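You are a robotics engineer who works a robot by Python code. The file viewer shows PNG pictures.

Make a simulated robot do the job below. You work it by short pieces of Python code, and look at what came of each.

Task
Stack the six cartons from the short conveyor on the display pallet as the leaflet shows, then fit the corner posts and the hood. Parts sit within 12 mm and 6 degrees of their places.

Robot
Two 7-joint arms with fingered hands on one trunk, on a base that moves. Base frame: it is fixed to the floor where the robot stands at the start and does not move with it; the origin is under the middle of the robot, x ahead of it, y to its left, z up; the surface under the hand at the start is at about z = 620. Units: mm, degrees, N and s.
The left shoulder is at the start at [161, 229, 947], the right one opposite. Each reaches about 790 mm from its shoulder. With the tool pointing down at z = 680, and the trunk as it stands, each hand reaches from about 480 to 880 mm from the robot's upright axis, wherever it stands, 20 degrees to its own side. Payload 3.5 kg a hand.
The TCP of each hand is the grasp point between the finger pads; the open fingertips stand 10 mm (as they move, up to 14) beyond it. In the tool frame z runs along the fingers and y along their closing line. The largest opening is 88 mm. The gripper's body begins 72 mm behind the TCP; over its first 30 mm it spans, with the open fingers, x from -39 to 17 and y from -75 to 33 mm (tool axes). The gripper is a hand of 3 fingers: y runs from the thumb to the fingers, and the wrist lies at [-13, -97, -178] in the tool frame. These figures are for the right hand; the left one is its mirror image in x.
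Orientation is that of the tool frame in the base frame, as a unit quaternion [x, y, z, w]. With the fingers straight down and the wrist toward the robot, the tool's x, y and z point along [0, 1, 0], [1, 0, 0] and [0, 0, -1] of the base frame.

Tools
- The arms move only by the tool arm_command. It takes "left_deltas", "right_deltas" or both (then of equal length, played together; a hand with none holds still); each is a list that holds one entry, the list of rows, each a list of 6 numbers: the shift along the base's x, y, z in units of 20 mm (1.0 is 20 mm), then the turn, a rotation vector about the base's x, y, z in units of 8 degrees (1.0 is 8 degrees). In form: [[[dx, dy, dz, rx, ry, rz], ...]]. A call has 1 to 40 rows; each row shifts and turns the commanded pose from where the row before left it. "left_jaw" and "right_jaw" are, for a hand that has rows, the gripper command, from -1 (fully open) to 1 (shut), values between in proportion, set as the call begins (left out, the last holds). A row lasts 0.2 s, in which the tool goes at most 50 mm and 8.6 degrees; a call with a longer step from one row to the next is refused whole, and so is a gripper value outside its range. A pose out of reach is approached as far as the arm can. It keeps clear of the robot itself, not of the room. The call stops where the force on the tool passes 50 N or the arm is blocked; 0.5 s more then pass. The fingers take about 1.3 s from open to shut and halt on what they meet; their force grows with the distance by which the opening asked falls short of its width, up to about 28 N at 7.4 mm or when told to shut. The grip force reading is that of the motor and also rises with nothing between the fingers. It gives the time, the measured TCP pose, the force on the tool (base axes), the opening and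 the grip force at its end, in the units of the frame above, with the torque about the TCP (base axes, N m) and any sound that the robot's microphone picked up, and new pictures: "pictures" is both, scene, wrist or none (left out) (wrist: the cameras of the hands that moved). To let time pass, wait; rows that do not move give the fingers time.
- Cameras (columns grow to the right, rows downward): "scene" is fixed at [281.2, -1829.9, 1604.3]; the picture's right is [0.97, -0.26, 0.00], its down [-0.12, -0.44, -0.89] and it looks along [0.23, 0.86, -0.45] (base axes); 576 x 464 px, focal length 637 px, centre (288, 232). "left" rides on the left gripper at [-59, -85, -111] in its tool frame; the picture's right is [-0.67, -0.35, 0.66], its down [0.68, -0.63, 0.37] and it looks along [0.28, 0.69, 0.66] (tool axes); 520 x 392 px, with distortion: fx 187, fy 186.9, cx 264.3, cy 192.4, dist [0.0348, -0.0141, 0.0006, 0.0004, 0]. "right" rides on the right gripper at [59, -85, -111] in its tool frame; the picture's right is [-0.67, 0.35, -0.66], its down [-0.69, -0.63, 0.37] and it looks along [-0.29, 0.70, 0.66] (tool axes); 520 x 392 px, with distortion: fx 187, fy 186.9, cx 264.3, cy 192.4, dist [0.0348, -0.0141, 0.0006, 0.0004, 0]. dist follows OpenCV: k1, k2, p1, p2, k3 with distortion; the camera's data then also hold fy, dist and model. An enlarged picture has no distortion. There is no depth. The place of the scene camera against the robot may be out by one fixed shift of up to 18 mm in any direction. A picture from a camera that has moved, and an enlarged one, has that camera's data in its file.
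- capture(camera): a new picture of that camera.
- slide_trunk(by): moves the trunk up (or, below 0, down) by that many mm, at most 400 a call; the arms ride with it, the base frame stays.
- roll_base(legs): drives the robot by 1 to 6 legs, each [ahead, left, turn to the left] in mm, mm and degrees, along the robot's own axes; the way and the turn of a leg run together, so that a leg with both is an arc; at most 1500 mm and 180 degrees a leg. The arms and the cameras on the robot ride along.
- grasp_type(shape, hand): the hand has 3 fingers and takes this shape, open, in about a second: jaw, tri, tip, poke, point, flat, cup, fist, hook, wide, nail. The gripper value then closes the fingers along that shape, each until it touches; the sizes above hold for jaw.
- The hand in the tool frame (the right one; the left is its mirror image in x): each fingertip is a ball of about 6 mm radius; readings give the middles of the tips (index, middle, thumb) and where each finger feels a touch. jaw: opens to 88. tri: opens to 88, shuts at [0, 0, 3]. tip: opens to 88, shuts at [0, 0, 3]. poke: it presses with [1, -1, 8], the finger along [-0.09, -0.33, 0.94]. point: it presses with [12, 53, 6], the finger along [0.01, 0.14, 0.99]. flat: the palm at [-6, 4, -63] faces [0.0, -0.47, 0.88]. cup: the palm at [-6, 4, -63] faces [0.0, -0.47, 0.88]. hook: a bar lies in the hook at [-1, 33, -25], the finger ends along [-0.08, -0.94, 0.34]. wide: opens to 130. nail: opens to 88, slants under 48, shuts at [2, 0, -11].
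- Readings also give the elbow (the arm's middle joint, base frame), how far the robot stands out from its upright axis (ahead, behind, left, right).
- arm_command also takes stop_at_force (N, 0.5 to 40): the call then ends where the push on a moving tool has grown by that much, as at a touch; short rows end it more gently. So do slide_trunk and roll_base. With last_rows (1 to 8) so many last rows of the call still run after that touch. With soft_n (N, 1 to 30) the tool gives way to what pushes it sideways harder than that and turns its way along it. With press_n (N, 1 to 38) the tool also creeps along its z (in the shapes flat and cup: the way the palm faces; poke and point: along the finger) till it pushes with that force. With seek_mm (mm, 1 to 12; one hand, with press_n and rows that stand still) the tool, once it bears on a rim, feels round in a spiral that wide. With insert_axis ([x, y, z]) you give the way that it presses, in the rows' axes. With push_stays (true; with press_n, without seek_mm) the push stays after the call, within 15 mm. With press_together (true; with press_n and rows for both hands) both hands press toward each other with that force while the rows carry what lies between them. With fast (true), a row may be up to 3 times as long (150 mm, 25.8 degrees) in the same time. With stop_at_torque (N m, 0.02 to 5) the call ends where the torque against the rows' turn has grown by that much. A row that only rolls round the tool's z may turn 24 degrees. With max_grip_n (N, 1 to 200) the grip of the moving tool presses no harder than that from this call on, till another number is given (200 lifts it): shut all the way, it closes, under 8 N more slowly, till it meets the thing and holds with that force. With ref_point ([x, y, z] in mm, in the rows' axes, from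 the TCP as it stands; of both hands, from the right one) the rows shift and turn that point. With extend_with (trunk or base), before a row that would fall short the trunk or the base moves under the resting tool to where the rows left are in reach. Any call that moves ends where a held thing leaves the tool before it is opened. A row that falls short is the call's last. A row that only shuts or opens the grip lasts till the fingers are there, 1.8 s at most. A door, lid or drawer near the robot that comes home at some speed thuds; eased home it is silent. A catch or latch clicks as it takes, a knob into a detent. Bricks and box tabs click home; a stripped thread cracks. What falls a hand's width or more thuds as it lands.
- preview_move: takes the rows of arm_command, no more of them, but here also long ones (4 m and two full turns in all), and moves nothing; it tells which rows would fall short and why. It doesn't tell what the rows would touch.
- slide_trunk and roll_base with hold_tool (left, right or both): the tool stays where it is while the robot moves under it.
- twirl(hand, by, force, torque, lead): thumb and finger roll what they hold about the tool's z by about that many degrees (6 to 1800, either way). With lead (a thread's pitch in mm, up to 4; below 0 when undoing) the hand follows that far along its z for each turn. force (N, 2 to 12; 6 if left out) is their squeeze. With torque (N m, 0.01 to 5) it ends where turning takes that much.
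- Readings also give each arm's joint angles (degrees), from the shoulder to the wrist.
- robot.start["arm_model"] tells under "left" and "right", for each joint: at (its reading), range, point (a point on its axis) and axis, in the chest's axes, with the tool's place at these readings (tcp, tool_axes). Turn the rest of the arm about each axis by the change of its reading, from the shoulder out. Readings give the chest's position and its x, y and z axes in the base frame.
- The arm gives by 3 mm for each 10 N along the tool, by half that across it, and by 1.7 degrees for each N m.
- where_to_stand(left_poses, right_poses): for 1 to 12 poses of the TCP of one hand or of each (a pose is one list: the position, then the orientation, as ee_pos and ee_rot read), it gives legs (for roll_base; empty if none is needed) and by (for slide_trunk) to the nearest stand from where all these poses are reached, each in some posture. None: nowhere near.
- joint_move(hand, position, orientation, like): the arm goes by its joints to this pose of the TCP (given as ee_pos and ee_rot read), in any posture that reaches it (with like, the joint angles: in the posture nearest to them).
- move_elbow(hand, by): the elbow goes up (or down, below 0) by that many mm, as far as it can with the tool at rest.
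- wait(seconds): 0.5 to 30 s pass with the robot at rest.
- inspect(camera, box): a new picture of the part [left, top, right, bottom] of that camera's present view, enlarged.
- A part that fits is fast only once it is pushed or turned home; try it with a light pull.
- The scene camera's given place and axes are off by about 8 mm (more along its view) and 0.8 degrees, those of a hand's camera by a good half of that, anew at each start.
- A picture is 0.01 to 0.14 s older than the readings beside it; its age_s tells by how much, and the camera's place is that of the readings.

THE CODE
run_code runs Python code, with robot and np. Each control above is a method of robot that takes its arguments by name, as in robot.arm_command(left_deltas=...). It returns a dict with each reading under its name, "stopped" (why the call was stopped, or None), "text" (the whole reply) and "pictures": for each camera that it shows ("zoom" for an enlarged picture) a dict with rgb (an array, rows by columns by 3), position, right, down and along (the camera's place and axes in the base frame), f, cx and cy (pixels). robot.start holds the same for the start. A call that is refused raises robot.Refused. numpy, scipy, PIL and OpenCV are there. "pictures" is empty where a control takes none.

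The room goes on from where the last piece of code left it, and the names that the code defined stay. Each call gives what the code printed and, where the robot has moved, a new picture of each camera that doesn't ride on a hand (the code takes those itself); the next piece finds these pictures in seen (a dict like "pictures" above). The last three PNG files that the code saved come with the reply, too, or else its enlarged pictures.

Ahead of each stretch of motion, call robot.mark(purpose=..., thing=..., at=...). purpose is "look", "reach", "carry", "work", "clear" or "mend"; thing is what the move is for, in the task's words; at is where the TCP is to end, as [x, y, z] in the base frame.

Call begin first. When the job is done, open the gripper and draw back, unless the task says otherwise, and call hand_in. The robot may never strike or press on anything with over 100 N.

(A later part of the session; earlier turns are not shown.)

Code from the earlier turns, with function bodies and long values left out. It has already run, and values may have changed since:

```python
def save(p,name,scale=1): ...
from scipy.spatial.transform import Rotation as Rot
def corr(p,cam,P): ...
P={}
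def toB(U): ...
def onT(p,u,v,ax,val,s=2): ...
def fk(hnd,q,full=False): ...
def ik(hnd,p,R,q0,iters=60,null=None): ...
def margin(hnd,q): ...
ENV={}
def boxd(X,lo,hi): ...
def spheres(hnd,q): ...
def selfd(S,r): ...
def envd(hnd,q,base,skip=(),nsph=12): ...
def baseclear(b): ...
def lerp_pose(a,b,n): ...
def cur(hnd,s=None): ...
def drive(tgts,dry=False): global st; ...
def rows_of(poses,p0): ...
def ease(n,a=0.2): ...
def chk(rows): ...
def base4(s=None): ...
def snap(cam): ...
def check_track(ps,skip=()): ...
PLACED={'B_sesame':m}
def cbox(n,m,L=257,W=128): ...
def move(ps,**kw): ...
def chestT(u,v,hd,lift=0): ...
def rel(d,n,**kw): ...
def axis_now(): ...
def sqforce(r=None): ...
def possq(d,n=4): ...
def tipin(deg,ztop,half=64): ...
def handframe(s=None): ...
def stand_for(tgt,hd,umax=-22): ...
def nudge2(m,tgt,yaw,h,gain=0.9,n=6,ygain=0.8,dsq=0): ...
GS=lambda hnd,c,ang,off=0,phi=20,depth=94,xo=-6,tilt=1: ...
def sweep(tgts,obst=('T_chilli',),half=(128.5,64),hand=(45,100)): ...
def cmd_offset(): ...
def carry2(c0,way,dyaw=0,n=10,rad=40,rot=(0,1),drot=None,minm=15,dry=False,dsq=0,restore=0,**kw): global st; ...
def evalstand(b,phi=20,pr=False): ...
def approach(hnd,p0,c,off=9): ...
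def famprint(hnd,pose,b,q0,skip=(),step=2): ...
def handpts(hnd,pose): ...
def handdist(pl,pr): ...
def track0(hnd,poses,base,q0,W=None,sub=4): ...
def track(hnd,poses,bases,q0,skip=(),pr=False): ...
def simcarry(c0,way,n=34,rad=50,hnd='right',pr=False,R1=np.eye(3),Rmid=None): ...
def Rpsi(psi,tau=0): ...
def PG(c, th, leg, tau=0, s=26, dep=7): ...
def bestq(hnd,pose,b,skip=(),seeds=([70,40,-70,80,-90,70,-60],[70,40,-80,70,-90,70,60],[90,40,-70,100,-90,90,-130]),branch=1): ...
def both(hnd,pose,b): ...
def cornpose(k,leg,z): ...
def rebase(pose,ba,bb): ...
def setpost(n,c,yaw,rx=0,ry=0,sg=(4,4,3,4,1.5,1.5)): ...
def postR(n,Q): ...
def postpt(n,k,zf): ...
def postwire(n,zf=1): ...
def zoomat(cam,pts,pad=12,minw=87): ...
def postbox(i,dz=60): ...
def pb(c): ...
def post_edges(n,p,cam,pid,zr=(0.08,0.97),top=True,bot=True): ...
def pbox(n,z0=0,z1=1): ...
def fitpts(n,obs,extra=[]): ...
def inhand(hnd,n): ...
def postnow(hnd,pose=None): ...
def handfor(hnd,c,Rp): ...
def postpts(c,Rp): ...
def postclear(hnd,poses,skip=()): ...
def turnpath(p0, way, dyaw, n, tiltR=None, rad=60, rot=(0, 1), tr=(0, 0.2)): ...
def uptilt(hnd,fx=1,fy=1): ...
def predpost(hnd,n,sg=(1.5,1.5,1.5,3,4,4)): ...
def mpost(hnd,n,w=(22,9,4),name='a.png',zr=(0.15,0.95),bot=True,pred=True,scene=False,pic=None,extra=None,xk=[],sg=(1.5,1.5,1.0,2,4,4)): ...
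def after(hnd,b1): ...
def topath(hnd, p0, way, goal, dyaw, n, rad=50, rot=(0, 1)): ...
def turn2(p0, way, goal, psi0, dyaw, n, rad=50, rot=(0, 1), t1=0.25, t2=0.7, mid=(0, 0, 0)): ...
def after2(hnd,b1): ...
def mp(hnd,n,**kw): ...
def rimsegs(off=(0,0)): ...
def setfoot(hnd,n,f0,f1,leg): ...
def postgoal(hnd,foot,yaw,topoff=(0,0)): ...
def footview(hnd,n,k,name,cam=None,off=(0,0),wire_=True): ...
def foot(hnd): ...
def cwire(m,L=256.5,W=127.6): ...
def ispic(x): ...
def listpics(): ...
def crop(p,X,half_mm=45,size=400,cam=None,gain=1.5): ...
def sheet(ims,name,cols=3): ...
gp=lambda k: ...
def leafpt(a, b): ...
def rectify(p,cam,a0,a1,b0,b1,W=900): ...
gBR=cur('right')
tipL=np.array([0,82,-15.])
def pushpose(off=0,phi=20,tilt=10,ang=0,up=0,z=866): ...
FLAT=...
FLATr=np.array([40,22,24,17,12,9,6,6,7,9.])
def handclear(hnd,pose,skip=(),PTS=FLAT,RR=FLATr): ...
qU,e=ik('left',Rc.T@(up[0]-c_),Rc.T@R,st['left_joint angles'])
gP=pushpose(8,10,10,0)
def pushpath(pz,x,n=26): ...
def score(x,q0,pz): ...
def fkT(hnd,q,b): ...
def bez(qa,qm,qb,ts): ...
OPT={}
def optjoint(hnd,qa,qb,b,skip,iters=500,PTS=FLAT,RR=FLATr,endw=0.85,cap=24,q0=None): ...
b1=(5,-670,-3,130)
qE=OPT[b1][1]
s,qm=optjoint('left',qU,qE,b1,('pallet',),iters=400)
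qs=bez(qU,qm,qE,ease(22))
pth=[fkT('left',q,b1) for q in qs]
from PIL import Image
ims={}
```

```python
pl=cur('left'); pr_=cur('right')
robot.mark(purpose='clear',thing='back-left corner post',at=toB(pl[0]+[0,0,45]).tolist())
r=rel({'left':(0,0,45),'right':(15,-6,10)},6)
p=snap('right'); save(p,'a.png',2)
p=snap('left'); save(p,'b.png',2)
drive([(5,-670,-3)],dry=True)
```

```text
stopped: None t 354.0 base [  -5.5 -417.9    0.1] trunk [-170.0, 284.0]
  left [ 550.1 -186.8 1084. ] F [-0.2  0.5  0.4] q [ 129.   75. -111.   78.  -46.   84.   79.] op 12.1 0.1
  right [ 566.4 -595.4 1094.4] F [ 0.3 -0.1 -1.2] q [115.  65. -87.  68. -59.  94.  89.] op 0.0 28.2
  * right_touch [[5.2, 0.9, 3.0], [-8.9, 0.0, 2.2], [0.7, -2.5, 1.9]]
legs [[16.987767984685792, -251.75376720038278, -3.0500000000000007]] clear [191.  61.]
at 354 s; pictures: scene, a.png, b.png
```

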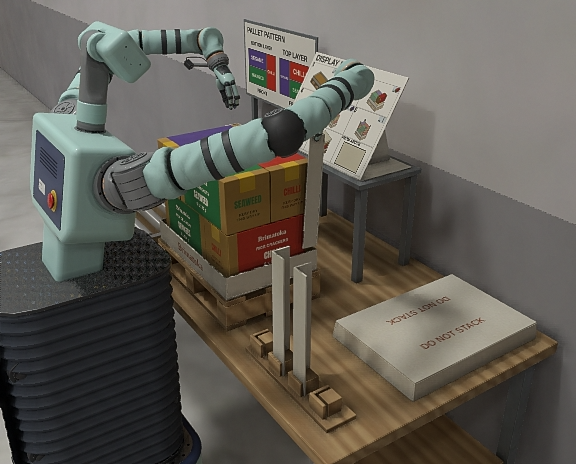

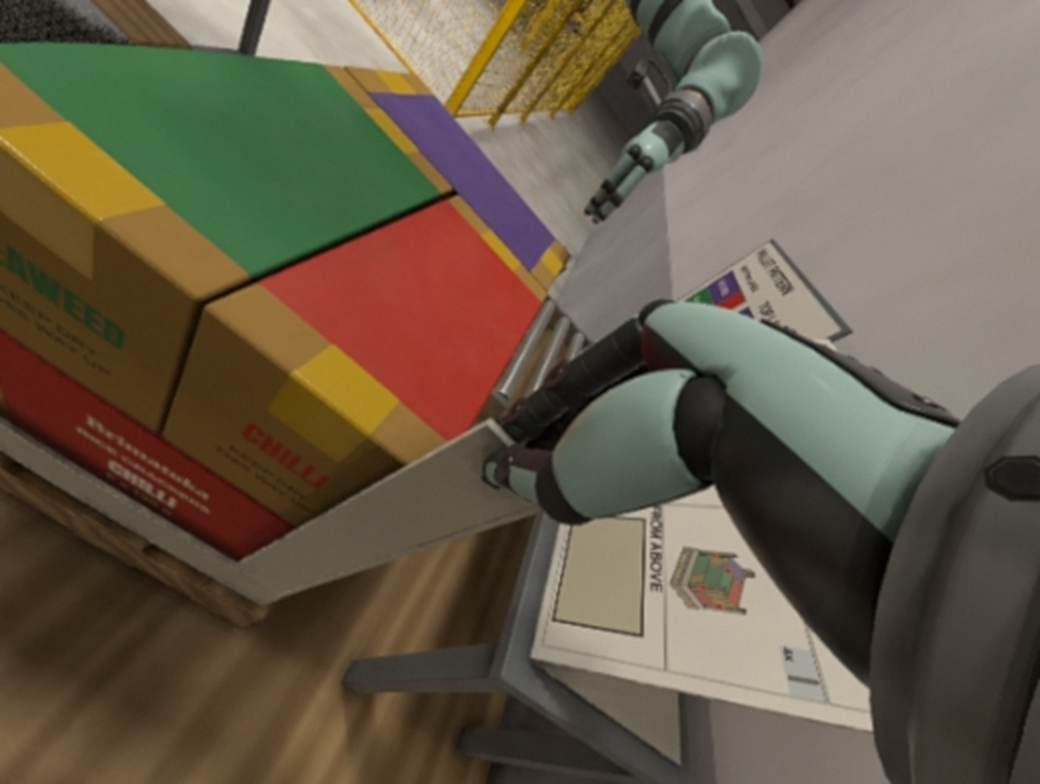

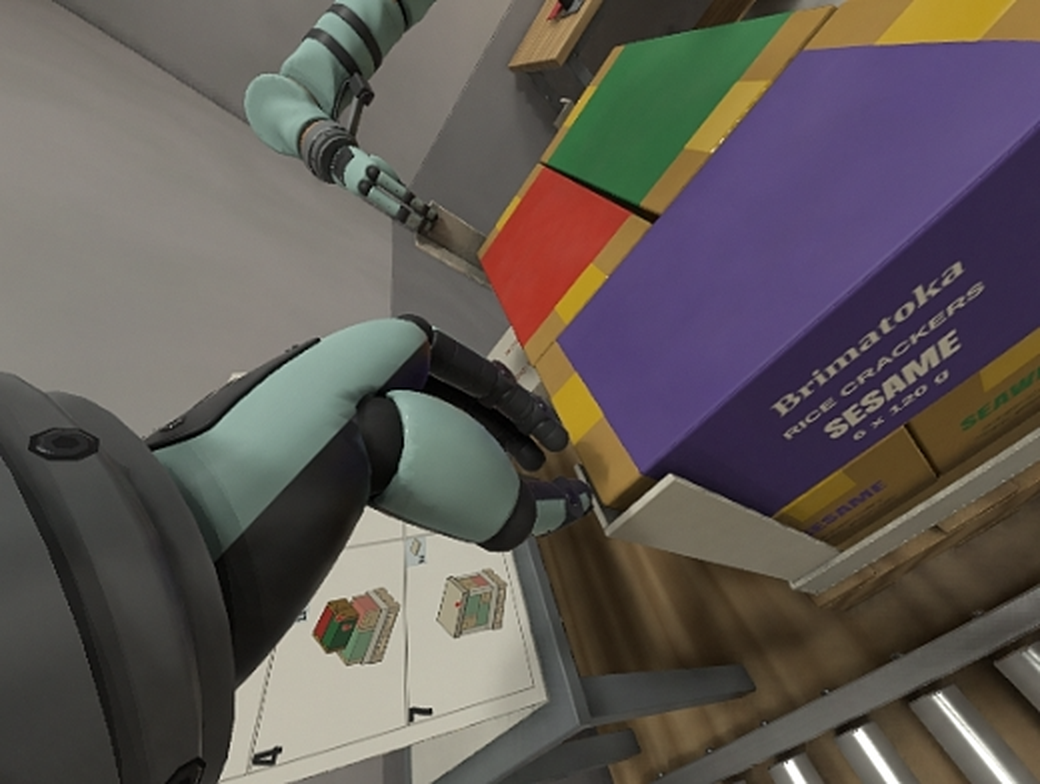

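```python
p=zoomat('left',[np.array([575,-185,1029.]),np.array([530,-185,1029.]),np.array([575,-230,1029.]),np.array([560,-200,990.])],pad=15); save(p,'a.png',2)
gP=pushpose(8,10,10,0)
robot.mark(purpose='mend',thing='bottom chilli carton',at=toB(gP[0]).tolist())
r=robot.grasp_type(shape='flat',hand='left'); st=r
r=drive([(5,-670,-3)])
print(r['left_fingertips'])
p=snap('left'); save(p,'b.png',2)
p=snap('right'); save(p,'c.png',2)
```

```text
legs [[16.892477329021965, -251.72340187974567, -3.0500000000000007]] clear [191.  61.]
stopped: None t 357.3 base [   5.3 -680.3   -2.8] trunk [-170.0, 285.0]
  left [ 571.3 -471.3 1085. ] F [0.3 0.1 0.3] q [ 129.   75. -111.   78.  -46.   84.   79.] op 0.2 0.0
  right [ 568.4 -880.4 1094.1] F [-0.8 -0.5  0.3] q [115.  66. -87.  68. -59.  94.  89.] op 0.0 27.9
  * right_touch [[4.4, 0.6, 2.3], [-9.2, -0.6, 3.0], [0.5, -3.2, 1.4]]
[[-8.9, 78.3, -17.2], [9.0, 88.8, -15.9], [-34.2, 46.3, -38.1]]
at 357 s; pictures: scene, a.png, b.png, c.png
```

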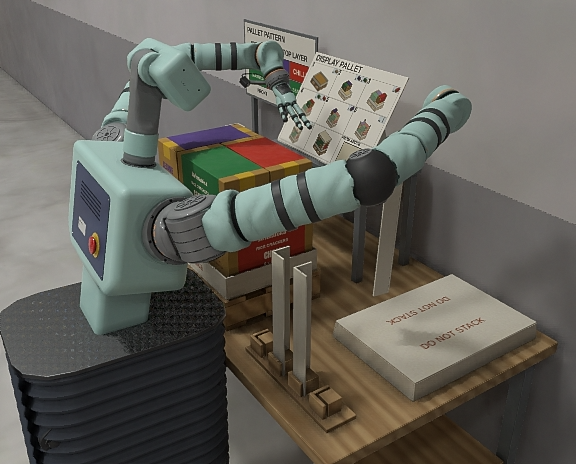

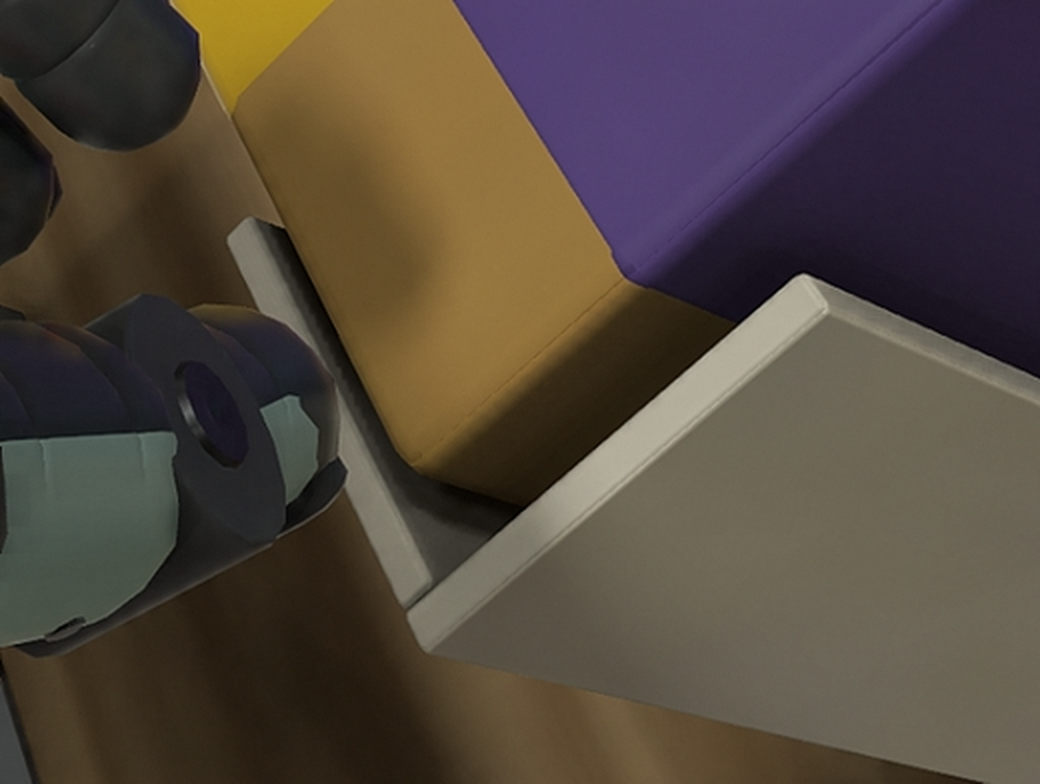

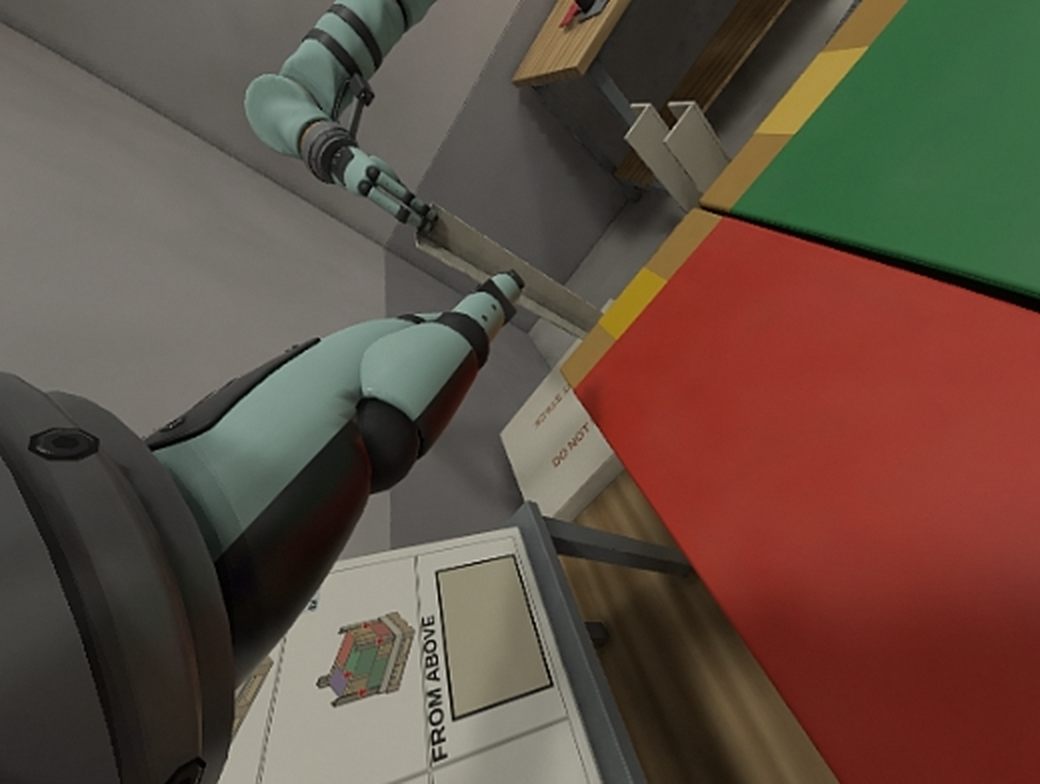

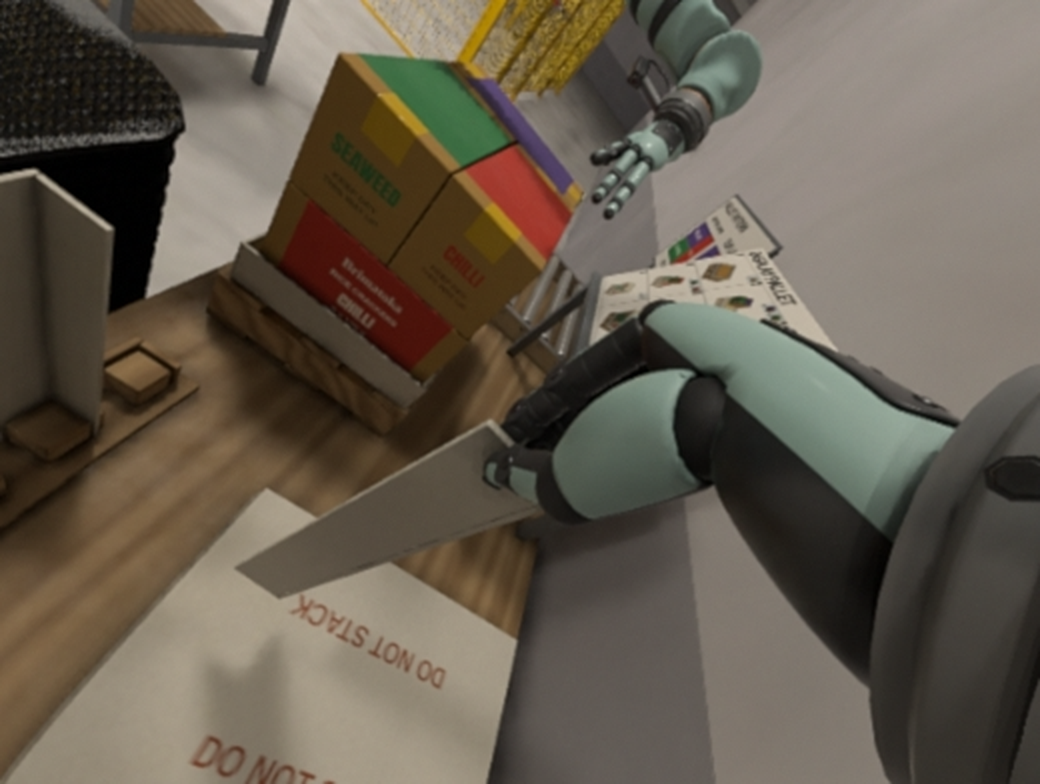

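```python
pA=zoomat('right',[np.array([590,-590,760.]),np.array([540,-590,760.]),np.array([590,-590,910.]),np.array([540,-590,910.])],pad=6); save(pA,'a.png',2)
pA2=zoomat('right',[np.array([290,-590,760.]),np.array([340,-590,760.]),np.array([290,-590,910.]),np.array([340,-590,910.])],pad=6); save(pA2,'b.png',2)
b1=base4(); qU=np.array(st['left_joint angles'])
gP=pushpose(8,10,10,0)
print(b1,gP[0])
```

```text
(np.float64(5.329724075446397), np.float64(-680.293792446528), -2.75, 130.0) [ 545.1 -508.5  935.7]
at 357 s; pictures: a.png, b.png
```

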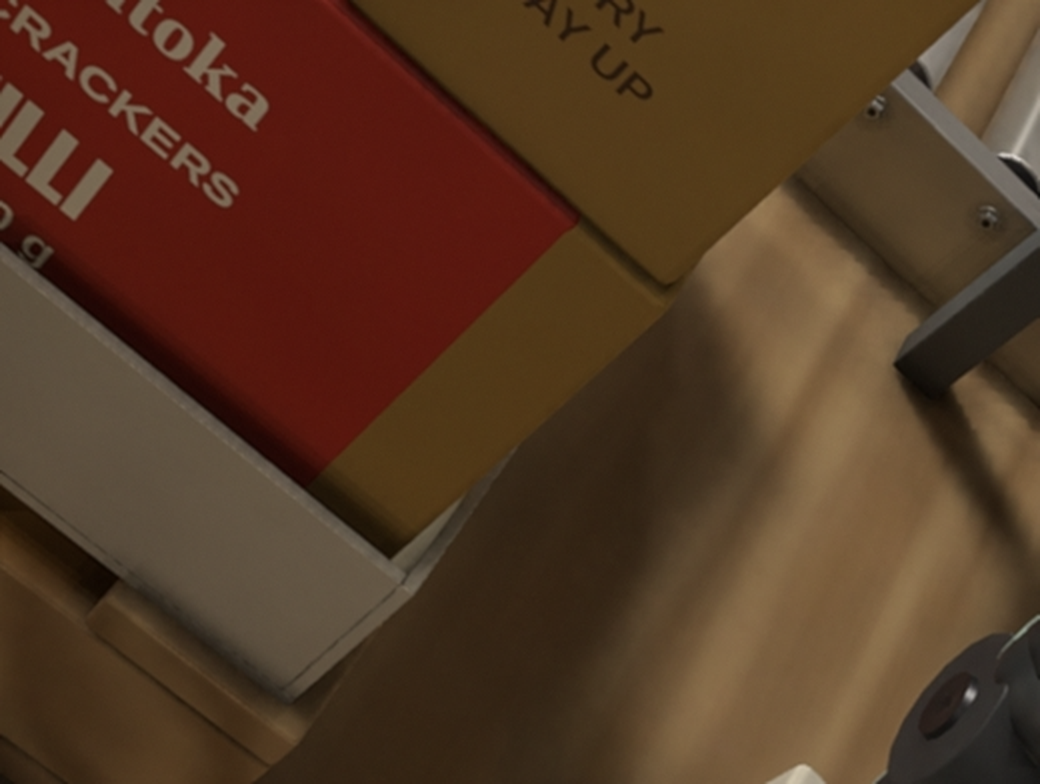

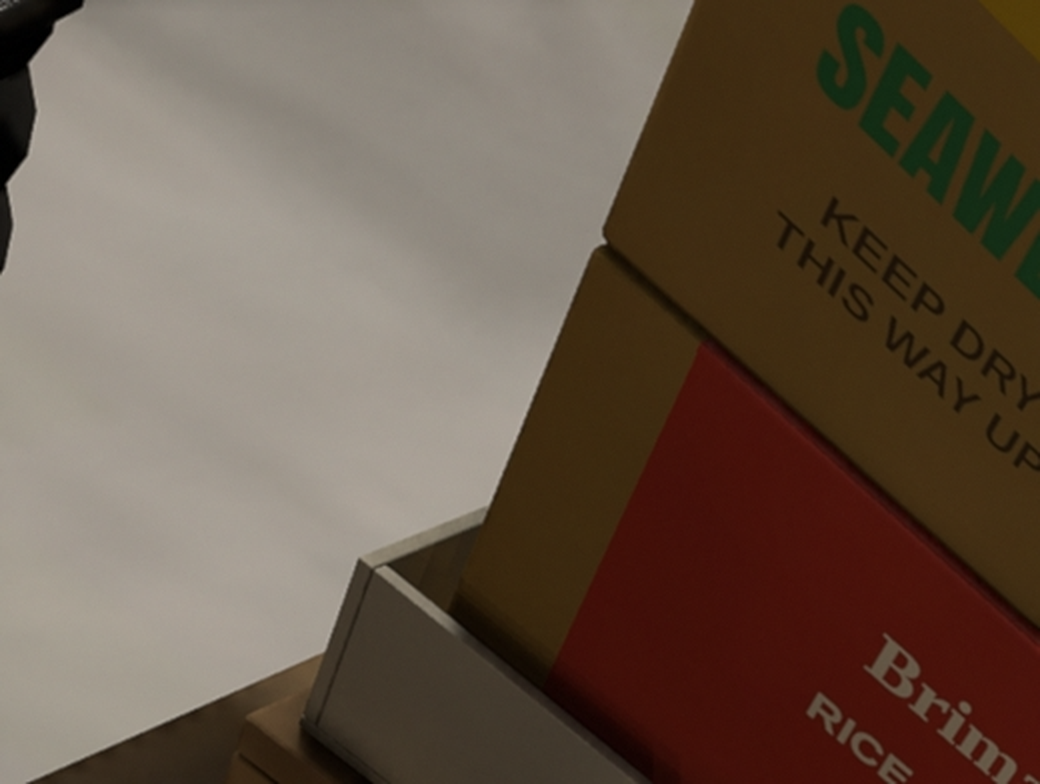

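```python
pc=corr(pA,'right',P)
c0=onT(pc,403,570,2,775); print('rim inner corner',c0)
for uv in [(390,557),(520,441),(668,305),(672,290),(950,25),(312,482),(576,225)]:
    print(uv,onT(pc,*uv,1,c0[1]+4.5))
pc=corr(pA2,'right',P)
c1=onT(pc,379,567,2,775); print('front rim inner corner',c1)
for uv in [(450,612),(594,250),(604,232),(692,5),(549,680),(703,343)]:
    print(uv,onT(pc,*uv,1,c1[1]+4.5))
famprint('left',gP,b1,[112,39,-122,44,-73,129,148],skip=('B_chilli',))
```

```text
rim inner corner [ 573.6 -588.9  775. ]
(390, 557) [ 569.9 -584.4  770.7]
(520, 441) [ 570.  -584.4  828.8]
(668, 305) [ 569.5 -584.4  887.7]
(672, 290) [ 567.7 -584.4  891.5]
(950, 25) [ 565.8 -584.4  984.3]
(312, 482) [ 544.  -584.4  773.8]
(576, 225) [ 544.  -584.4  887. ]
front rim inner corner [ 300.5 -591.4  775. ]
(450, 612) [ 315.6 -586.9  773.6]
(594, 250) [ 314.8 -586.9  887.7]
(604, 232) [ 315.2 -586.9  893.1]
(692, 5) [ 314.4 -586.9  948.5]
(549, 680) [ 341.2 -586.9  777.2]
(703, 343) [ 340.4 -586.9  888.8]
   [ 117.   34. -145.   43.  -53.  126.  141.] m2 self111 (31, 'leaf1', 7) [ 412. -432. 1164.]
   [ 115.   37. -134.   43.  -63.  127.  145.] m13 self117 (31, 'leaf1', 7) [ 413. -418. 1157.]
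   [ 112.   39. -123.   43.  -74.  130.  147.] m24 self122 (31, 'leaf1', 7) [ 413. -406. 1148.]
   [ 108.   41. -112.   44.  -85.  133.  148.] m24 self128 (30, 'T_chilli', 5) [ 413. -396. 1137.]
   [ 105.   42. -102.   44.  -95.  137.  148.] m24 self132 (24, 'T_chilli', 5) [ 413. -389. 1125.]
   [ 102.   43.  -92.   44. -106.  142.  147.] m22 self135 (19, 'T_chilli', 5) [ 412. -383. 1113.]
   [  98.   42.  -83.   44. -118.  148.  144.] m16 self138 (14, 'T_chilli', 5) [ 412. -380. 1101.]
   [  96.   42.  -75.   44. -129.  154.  141.] m10 self139 (7, 'T_seaweed', 3) [ 412. -379. 1090.]
   [  93.   41.  -69.   44. -140.  161.  135.] m3 self140 (-2, 'T_seaweed', 3) [ 412. -379. 1081.]
at 357 s; pictures: none, as the robot has not moved
```

```python
qE=np.array([110,40,-117,44,-80,131,148.])
c_,Rc=chestT(*b1); qE,e=ik('left',Rc.T@(gP[0]-c_),Rc.T@gP[1],qE); print(qE.round(0),e)
bs,qm=optjoint('left',qU,qE,b1,skip=(),iters=400,q0=np.array([120,61,-113,51,-60,106,117.]))
print(bs,qm.round(0))
path=[fkT('left',q,b1) for q in bez(qU,qm,qE,ease(22))]
d0=cur('left')[0]-fkT('left',qU,b1)[0]; print('fk err',d0, np.degrees(Rot.from_matrix(cur('left')[1]@fkT('left',qU,b1)[1].T).as_rotvec()))
for i,p_ in enumerate(path): print(i,p_[0].round(0),(p_[0]+p_[1]@tipL).round(0),handclear('left',p_))
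q,info=track('left',path,[b1]*len(path),qU,pr=True); print(info)
```

```text
[ 110.   40. -117.   43.  -80.  131.  148.] 0.02987962849592215
23.484551166703795 [ 124.   61. -110.   53.  -62.  105.  115.]
fk err [-3.2  2.5 10.5] [-0.  -0.7 -0. ]
0 [ 575. -473. 1074.] [ 572. -553. 1096.] (66, 'T_chilli', 7)
1 [ 577. -471. 1073.] [ 576. -552. 1094.] (64, 'T_chilli', 7)
2 [ 579. -470. 1071.] [ 583. -550. 1091.] (62, 'T_chilli', 7)
3 [ 581. -467. 1069.] [ 591. -549. 1086.] (59, 'T_chilli', 7)
4 [ 583. -466. 1065.] [ 598. -547. 1079.] (55, 'T_chilli', 6)
5 [ 584. -465. 1061.] [ 605. -545. 1071.] (51, 'T_chilli', 6)
6 [ 585. -464. 1056.] [ 611. -543. 1062.] (47, 'T_chilli', 6)
7 [ 585. -464. 1050.] [ 616. -541. 1051.] (44, 'T_chilli', 6)
8 [ 584. -465. 1044.] [ 621. -540. 1040.] (41, 'T_chilli', 6)
9 [ 584. -466. 1038.] [ 624. -538. 1028.] (41, 'T_chilli', 6)
10 [ 582. -467. 1031.] [ 626. -536. 1014.] (36, 'T_chilli', 8)
11 [ 580. -470. 1023.] [ 627. -535. 1000.] (29, 'T_chilli', 8)
12 [ 578. -472. 1015.] [ 627. -533.  985.] (25, 'T_chilli', 8)
13 [ 575. -476. 1006.] [ 625. -532.  970.] (24, 'T_chilli', 8)
14 [ 572. -480.  996.] [ 623. -530.  954.] (25, 'T_chilli', 8)
15 [ 568. -484.  986.] [ 619. -528.  937.] (25, 'T_chilli', 8)
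16 [ 564. -489.  976.] [ 613. -527.  921.] (25, 'T_chilli', 8)
17 [ 559. -494.  965.] [ 607. -525.  904.] (23, 'T_chilli', 8)
18 [ 554. -499.  954.] [ 599. -524.  888.] (20, 'T_chilli', 8)
19 [ 550. -504.  945.] [ 592. -522.  876.] (15, 'B_chilli', 7)
20 [ 547. -507.  939.] [ 588. -522.  868.] (10, 'B_chilli', 7)
21 [ 545. -508.  936.] [ 585. -521.  864.] (7, 'B_chilli', 7)
[ 129.   75. -111.   77.  -46.   84.   80.] 0 156 (118, 'T_seaweed', 1) (118, 'T_seaweed', 1)
[ 129.   74. -112.   76.  -46.   85.   81.] 0 155 (118, 'T_seaweed', 1) (118, 'T_seaweed', 1)
[ 129.   73. -113.   74.  -47.   87.   84.] 0 153 (117, 'T_seaweed', 0) (117, 'T_seaweed', 0)
[ 129.   71. -115.   72.  -47.   88.   87.] 0 150 (116, 'T_seaweed', 0) (116, 'T_seaweed', 0)
[ 129.   69. -116.   70.  -48.   90.   90.] 0 147 (115, 'T_seaweed', 0) (115, 'T_seaweed', 0)
[ 129.   67. -118.   67.  -49.   92.   93.] 0 144 (113, 'T_seaweed', 0) (113, 'T_seaweed', 0)
[ 129.   65. -119.   65.  -49.   95.   97.] 0 142 (112, 'T_seaweed', 0) (112, 'T_seaweed', 0)
[ 129.   63. -121.   63.  -50.   97.  100.] 0 139 (110, 'T_seaweed', 0) (110, 'T_seaweed', 0)
[ 128.   61. -122.   61.  -50.   99.  103.] 0 136 (108, 'T_seaweed', 0) (108, 'T_seaweed', 0)
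[ 128.   59. -124.   59.  -51.  101.  107.] 0 133 (106, 'T_seaweed', 0) (106, 'T_seaweed', 0)
[ 127.   57. -126.   57.  -51.  103.  110.] 0 131 (103, 'T_seaweed', 1) (103, 'T_seaweed', 1)
[ 126.   55. -127.   55.  -52.  105.  114.] 0 128 (99, 'T_seaweed', 1) (99, 'T_seaweed', 1)
[ 126.   52. -129.   53.  -52.  108.  117.] 0 126 (95, 'T_seaweed', 1) (94, 'T_chilli', 8)
[ 125.   50. -131.   52.  -53.  110.  120.] 0 123 (91, 'T_seaweed', 1) (87, 'T_chilli', 8)
[ 124.   48. -132.   50.  -53.  112.  124.] 0 121 (87, 'T_seaweed', 1) (79, 'T_chilli', 8)
[ 122.   45. -134.   49.  -54.  115.  127.] 0 119 (77, 'leaf2', 7) (71, 'T_chilli', 8)
[ 121.   43. -136.   47.  -54.  117.  131.] 0 117 (66, 'leaf2', 7) (63, 'T_chilli', 8)
[ 120.   41. -137.   46.  -55.  120.  134.] 0 116 (55, 'leaf2', 7) (55, 'leaf2', 7)
[ 119.   39. -139.   45.  -55.  122.  138.] 0 115 (46, 'leaf2', 7) (46, 'leaf2', 7)
[ 118.   37. -140.   44.  -56.  124.  140.] 0 114 (41, 'leaf1', 7) (41, 'leaf1', 7)
[ 117.   36. -141.   43.  -56.  125.  142.] 0 113 (35, 'leaf1', 7) (35, 'leaf1', 7)
[ 116.   35. -141.   43.  -56.  126.  143.] 0 113 (31, 'leaf1', 7) (31, 'leaf1', 7)
{'err': np.float64(0.1), 'margin': 6, 'self': 113, 'env': (31, 'leaf1', 7)}
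at 357 s; pictures: none, as the robot has not moved
```

```python
ts=ease(20)*0.93
path=[fkT('left',q,b1) for q in bez(qU,qm,qE,ts)]
path=[(p_[0]+d0*(1-t)+np.array([3,0,0])*t,p_[1]) for p_,t in zip(path,ts)]
print([handclear('left',p_)[0] for p_ in path])
pathL=list(path); startL=cur('left')
robot.mark(purpose='mend',thing='bottom chilli carton',at=toB(gP[0]).tolist())
r=move({'left':path})
print(r['chest position'])
p=zoomat('right',[np.array([700,-520,760.]),np.array([540,-590,760.]),np.array([700,-520,1100.]),np.array([540,-590,1100.])],pad=6); save(p,'a.png',2)
p=snap('left'); save(p,'b.png',2)
```

```text
[75, 73, 70, 66, 62, 57, 51, 47, 43, 42, 37, 30, 26, 26, 27, 27, 26, 24, 23, 22]
stopped: None t 361.8 base [   5.3 -680.1   -2.8] trunk [-170.0, 285.0]
  left [ 557.2 -500.8  951.2] F [-0.1 -0.1  0.9] q [ 112.   39. -125.   40.  -70.  128.  138.] op 0.2 0.1
  right [ 568.6 -880.6 1094.1] F [ 0.3  0.9 -0.6] q [115.  66. -87.  68. -59.  94.  89.] op 0.0 27.9
  * right_touch [[4.9, 0.7, 3.0], [-8.8, 0.9, 3.4], [0.5, -2.8, 1.9]]
   err left [ 1.5 -0.7 -1.6] [-0.1 -0.  -0.2]
[261.5, -627.5, 1089.4]
at 362 s; pictures: scene, a.png, b.png
```

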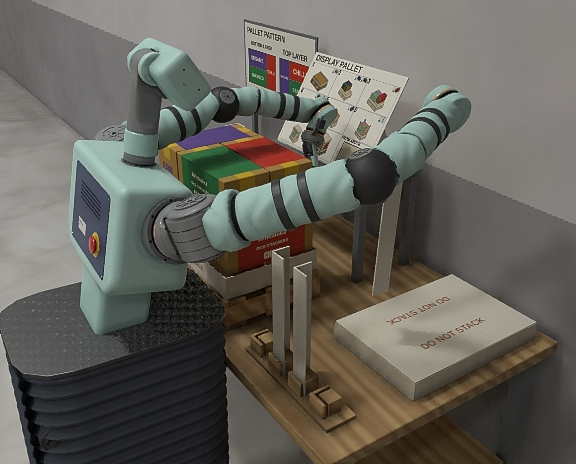

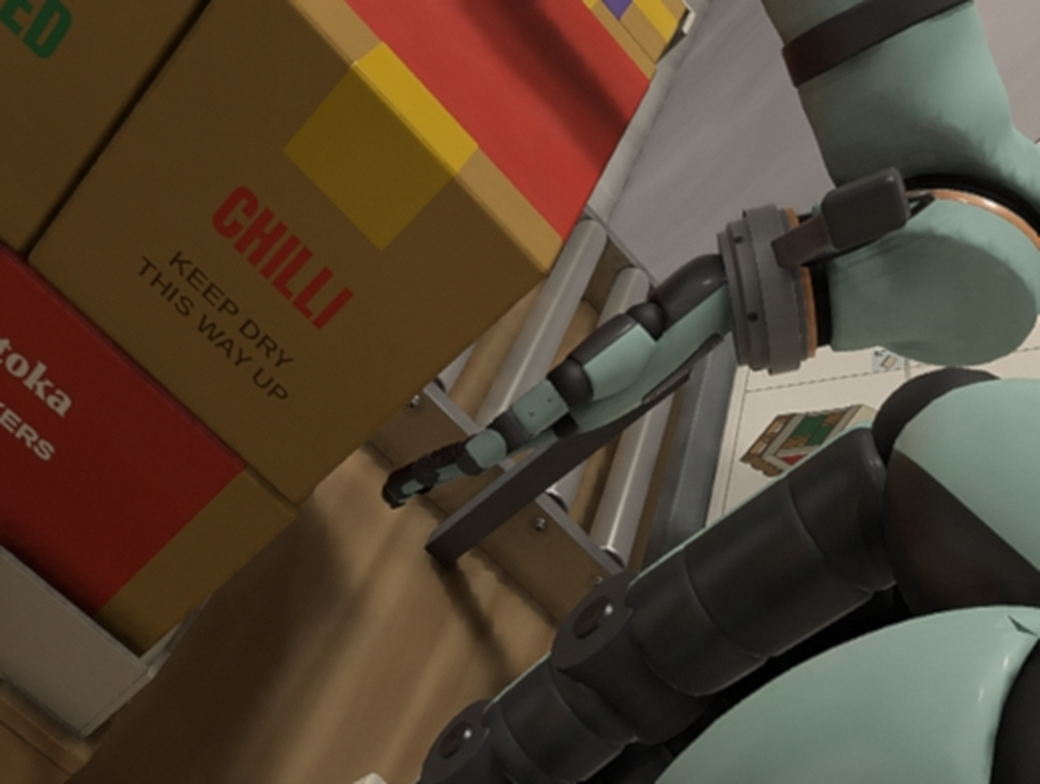

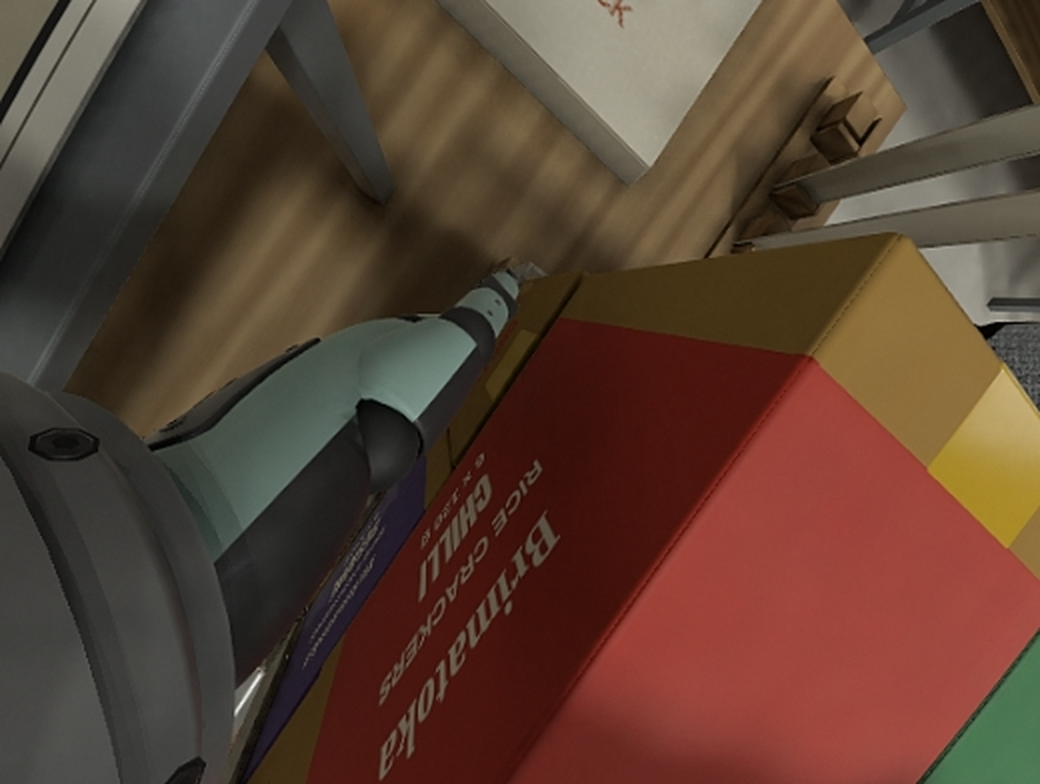

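```python
pc=corr(p if False else zoomat('right',[np.array([700,-520,760.]),np.array([540,-590,760.]),np.array([700,-520,1100.]),np.array([540,-590,1100.])],pad=6),'right',P)
pl=cur('left'); tips=[pl[0]+pl[1]@np.array(t_) for t_ in st['left_fingertips']]; print(np.array(tips))
print('seen tip',onT(pc,396,492,1,tips[1][1]))
g0=pushpose(3,10,10,0,z=858); g1=pushpose(-12,10,10,0,z=858)
ps=lerp_pose(pl,g0,6)+lerp_pose(g0,g1,5)
check_track({'left':ps},skip=('B_chilli',))
print([handclear('left',p_,skip=('B_chilli',)) for p_ in ps])
```

```text
[[ 601.5 -531.5  891.2]
 [ 603.9 -516.7  876.2]
 [ 609.6 -546.5  934.3]]
seen tip [ 601.9 -516.7  879.9]
 track left [ 114.   44. -125.   55.  -67.  119.  155.] {'err': np.float64(0.0), 'margin': 17, 'self': 121, 'env': (21, 'T_chilli', 8)}
[(21, 'T_chilli', 8), (18, 'T_chilli', 8), (16, 'T_chilli', 8), (13, 'T_chilli', 8), (11, 'T_chilli', 8), (8, 'T_chilli', 8), (5, 'T_chilli', 8), (2, 'T_chilli', 8), (0, 'T_chilli', 8), (-3, 'T_chilli', 8), (-6, 'T_chilli', 8)]
at 362 s; pictures: 819_zoom.png
```

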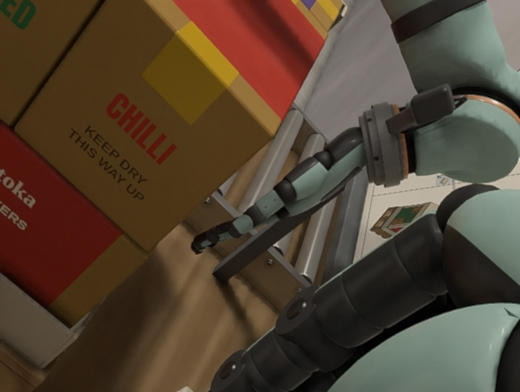

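```python
for (t0,t1,z_,phi) in [(14,20,862,10),(14,22,866,10),(14,20,866,20),(14,20,866,0),(16,24,868,10)]:
    g0=pushpose(3,phi,t0,0,z=z_); g1=pushpose(-14,phi,t1,0,z=z_)
    ps=lerp_pose(pl,g0,4)+lerp_pose(g0,g1,4)
    print(t0,t1,z_,phi); check_track({'left':ps},skip=('B_chilli',))
    print([handclear('left',p_,skip=('B_chilli',)) for p_ in ps[3::2]+ps[-1:]])
```

```text
14 20 862 10
 track left [ 109.   29. -139.   27.  -82.  161.  115.] {'err': np.float64(0.2), 'margin': 3, 'self': 114, 'env': (8, 'leaf1', 7)}
[(12, 'T_chilli', 6), (6, 'T_chilli', 5), (0, 'T_chilli', 5), (0, 'T_chilli', 5)]
14 22 866 10
 track left [ 109.   22. -147.   17. -104.  164.   80.] {'err': np.float64(171.5), 'margin': 0, 'self': 101, 'env': (12, 'leaf1', 7)}
[(10, 'T_chilli', 6), (4, 'T_chilli', 6), (0, 'T_chilli', 5), (0, 'T_chilli', 5)]
14 20 866 20
 track left [ 107.   33. -135.   28.  -80.  160.  110.] {'err': np.float64(0.2), 'margin': 4, 'self': 121, 'env': (5, 'leaf1', 7)}
[(9, 'T_chilli', 6), (2, 'T_chilli', 6), (0, 'T_chilli', 6), (0, 'T_chilli', 6)]
14 20 866 0
 track left [ 109.   13. -147.    8. -112.  164.   71.] {'err': np.float64(148.7), 'margin': 0, 'self': 96, 'env': (6, 'T_seaweed', 3)}
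[(11, 'T_chilli', 6), (6, 'T_chilli', 6), (0, 'T_chilli', 5), (0, 'T_chilli', 5)]
16 24 868 10
 track left [ 111.   17. -139.   15. -102.  154.   80.] {'err': np.float64(189.6), 'margin': 0, 'self': 98, 'env': (6, 'T_seaweed', 3)}
[(9, 'T_chilli', 6), (3, 'T_chilli', 6), (0, 'T_chilli', 6), (0, 'T_chilli', 6)]
at 362 s; pictures: none, as the robot has not moved
```

```python
print(np.c_[FLAT,FLATr])
def tb(pose):
    X_=pose[0]+(FLAT*[-1,1,1])@pose[1].T; return (boxd(X_,*ENV['T_chilli'])-FLATr).round(0)
for (t0,t1,z_,phi) in [(12,12,835,10),(12,14,835,10),(12,15,845,10),(12,15,835,20),(12,16,840,20),(12,16,840,30)]:
    g0=pushpose(3,phi,t0,0,z=z_); g1=pushpose(-12,phi,t1,0,z=z_)
    ps=lerp_pose(pl,g0,4)+lerp_pose(g0,g1,4)
    print(t0,t1,z_,phi); check_track({'left':ps},skip=('B_chilli',))
    print(tb(ps[-1]))
```

```text
[[ -13.   -64.  -134.    40. ]
 [  62.   -92.  -120.    22. ]
 [  -5.   -25.   -95.    24. ]
 [   0.     0.   -75.    17. ]
 [   0.    30.   -52.    12. ]
 [   0.    55.   -35.     9. ]
 [   9.5   76.   -21.5    6. ]
 [  -9.    85.5  -16.5    6. ]
 [  33.    35.   -38.     7. ]
 [  22.    10.   -62.     9. ]]
12 12 835 10
 track left [ 112.   40. -125.   49.  -68.  123.  152.] {'err': np.float64(0.0), 'margin': 20, 'self': 121, 'env': (11, 'T_chilli', 5)}
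[28. 28. 18. 12.  4.  9. 32. 46. -4. 11.]
12 14 835 10
 track left [ 110.   37. -127.   44.  -69.  129.  147.] {'err': np.float64(0.0), 'margin': 20, 'self': 121, 'env': (11, 'T_chilli', 5)}
[34. 34. 22. 16.  6.  9. 33. 46. -2. 14.]
12 15 845 10
 track left [ 111.   36. -128.   42.  -71.  133.  143.] {'err': np.float64(0.0), 'margin': 19, 'self': 120, 'env': (17, 'T_chilli', 5)}
[37. 40. 24. 17.  7.  2. 23. 36. -1. 15.]
12 15 835 20
 track left [ 107.   39. -125.   42.  -67.  132.  137.] {'err': np.float64(0.0), 'margin': 22, 'self': 123, 'env': (-1, 'T_chilli', 5)}
[37. 38. 24. 17.  7. 10. 30. 46. -1. 15.]
12 16 840 20
 track left [ 107.   38. -126.   39.  -69.  136.  133.] {'err': np.float64(0.0), 'margin': 21, 'self': 123, 'env': (0, 'T_chilli', 5)}
[40. 42. 26. 19.  8.  6. 25. 41.  0. 16.]
12 16 840 30
 track left [ 103.   40. -124.   36.  -67.  139.  124.] {'err': np.float64(0.1), 'margin': 23, 'self': 125, 'env': (-16, 'T_chilli', 5)}
[40. 41. 26. 19.  8.  7. 23. 41.  0. 16.]
at 362 s; pictures: none, as the robot has not moved
```

```python
g0=pushpose(3,10,12,0,z=843); g1=pushpose(-6,10,13.5,0,z=843)
ps=lerp_pose(pl,g0,6)+lerp_pose(g0,g1,4)
plA=pl
robot.mark(purpose='mend',thing='bottom chilli carton',at=toB(g1[0]).tolist())
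r=move({'left':ps},stop_at_force=10)
print(r['left_fingertips'])
def pushlook():
    global pB,pB2
    pB=zoomat('right',[np.array([590,-590,760.]),np.array([540,-590,760.]),np.array([590,-590,910.]),np.array([540,-590,910.])],pad=6); save(pB,'a.png',2)
    p=zoomat('right',[np.array([700,-520,760.]),np.array([540,-590,760.]),np.array([700,-520,1100.]),np.array([540,-590,1100.])],pad=6); save(p,'b.png',2)
pushlook()
```

```text
stopped: None t 364.6 base [   5.3 -680.1   -2.8] trunk [-170.0, 285.0]
  left [ 537.9 -515.8  921.7] F [2.4 0.2 0.3] q [ 109.   35. -128.   40.  -70.  132.  143.] op 0.2 0.0
  right [ 568.7 -880.6 1094. ] F [ 0.2 -1.1 -0.1] q [115.  66. -87.  68. -59.  94.  89.] op 0.0 27.9
  * left_touch [[-10.2, 78.2, -14.0], [8.2, 88.2, -12.4], None]
  * right_touch [[4.3, 1.1, 2.8], [-9.2, -0.6, 2.9], [1.6, -2.9, 2.0]]
   err left [ 1.1  0.4 -0.2] [-0.1 -0.4  0.2]
[[-9.7, 78.9, -19.0], [8.8, 88.9, -15.4], [-34.2, 47.6, -41.0]]
at 365 s; pictures: scene, a.png, b.png
```

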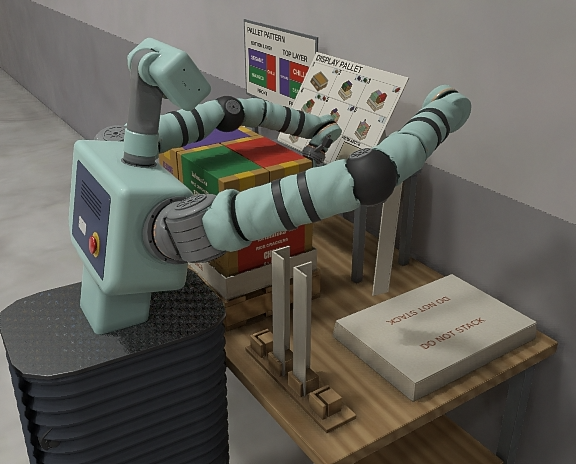

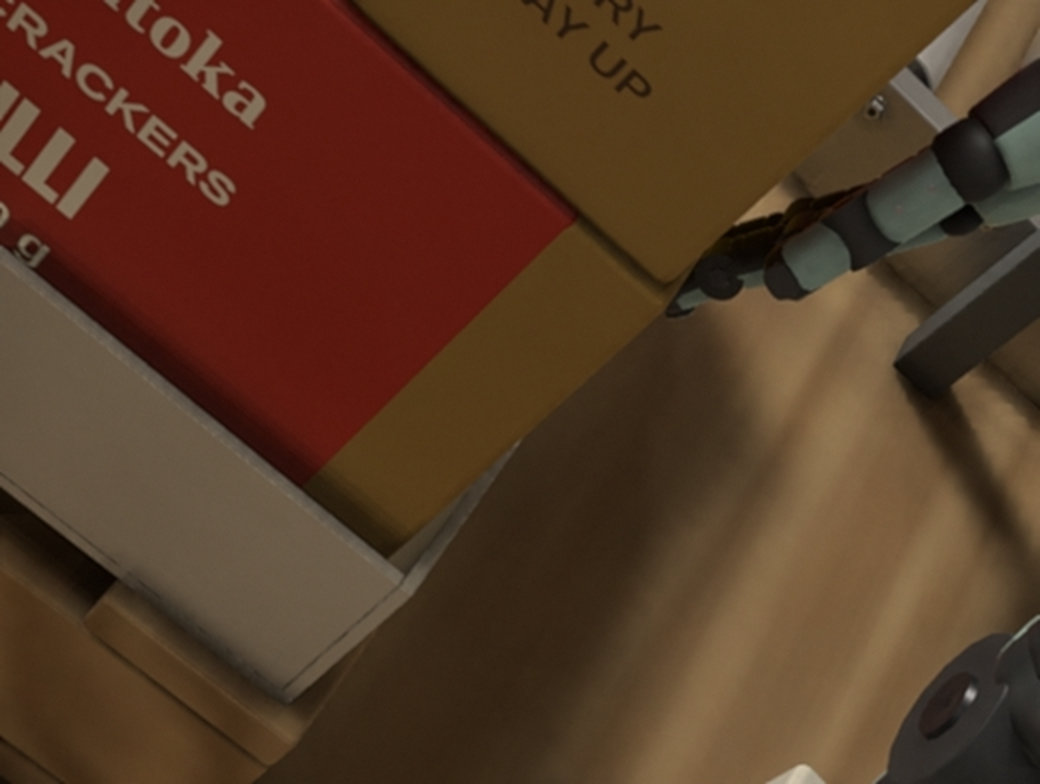

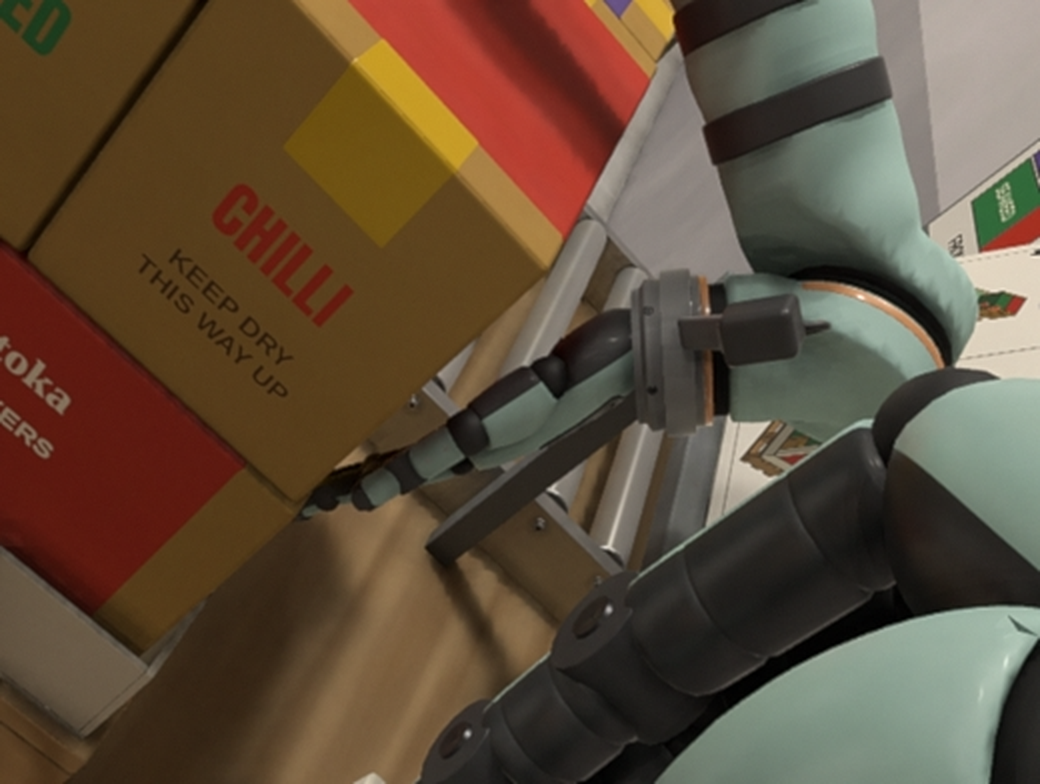

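```python
import cv2
def shift(pa,pb,box):
    l,t,r_,b=[x//2 for x in box]; a=cv2.cvtColor(pa['rgb'],cv2.COLOR_RGB2GRAY).astype('float32'); b_=cv2.cvtColor(pb['rgb'],cv2.COLOR_RGB2GRAY).astype('float32')
    T=a[t:b,l:r_]; m=25; L0=max(l-m,0); T0=max(t-m,0); S=b_[T0:b+m,L0:r_+m]
    T=cv2.resize(T,None,fx=4,fy=4,interpolation=cv2.INTER_CUBIC); S=cv2.resize(S,None,fx=4,fy=4,interpolation=cv2.INTER_CUBIC)
    res=cv2.matchTemplate(S,T,cv2.TM_CCOEFF_NORMED); y,x=np.unravel_index(res.argmax(),res.shape)
    d=np.array([x/4+L0-l,y/4+T0-t])*2; c=np.array([(box[0]+box[2])/2,(box[1]+box[3])/2]); pc=corr(pa,'right',P)
    return (onT(pc,*(c+d),1,-585)-onT(pc,*c,1,-585)).round(1),round(float(res.max()),2)
def shifts():
    print('bottom',shift(pA,pB,(120,60,280,220)),'top',shift(pA,pB,(540,40,670,120)),'rim',shift(pA,pB,(240,640,340,730)))
shifts()
g2=pushpose(-11,10,14,0,z=843)
r=move({'left':lerp_pose(g1,g2,4)},start={'left':cur('left')},stop_at_force=10)
pushlook(); shifts()
```

```text
bottom (array([-0.7,  0. , -0.1]), 1.0) top (array([-0.5,  0. ,  0.2]), 0.99) rim (array([-0.1,  0. , -0.8]), 0.99)
stopped: None t 365.9 base [   5.3 -680.1   -2.8] trunk [-170.0, 285.0]
  left [ 533.6 -516.1  923. ] F [ 3.8 -0.3  0.7] q [ 110.   36. -128.   42.  -70.  132.  144.] op 80.7 0.0
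  right [ 568.8 -880.7 1093.9] F [-0.5 -0.2  0.2] q [115.  66. -87.  68. -59.  94.  89.] op 0.0 27.8
  * left_touch [[-9.7, 81.3, -19.5], [8.4, 90.2, -15.7], None]
  * right_touch [[4.9, 1.8, 2.9], [-9.1, -0.6, 3.0], [1.3, -3.4, 1.3]]
   err left [1.2 0.1 0.7] [ 0.1 -0.2  0.1]
bottom (array([-1.1,  0. , -0.2]), 1.0) top (array([-0.8,  0. ,  0.1]), 0.99) rim (array([-0.1,  0. , -0.8]), 0.99)
at 366 s; pictures: scene, a.png, b.png
```

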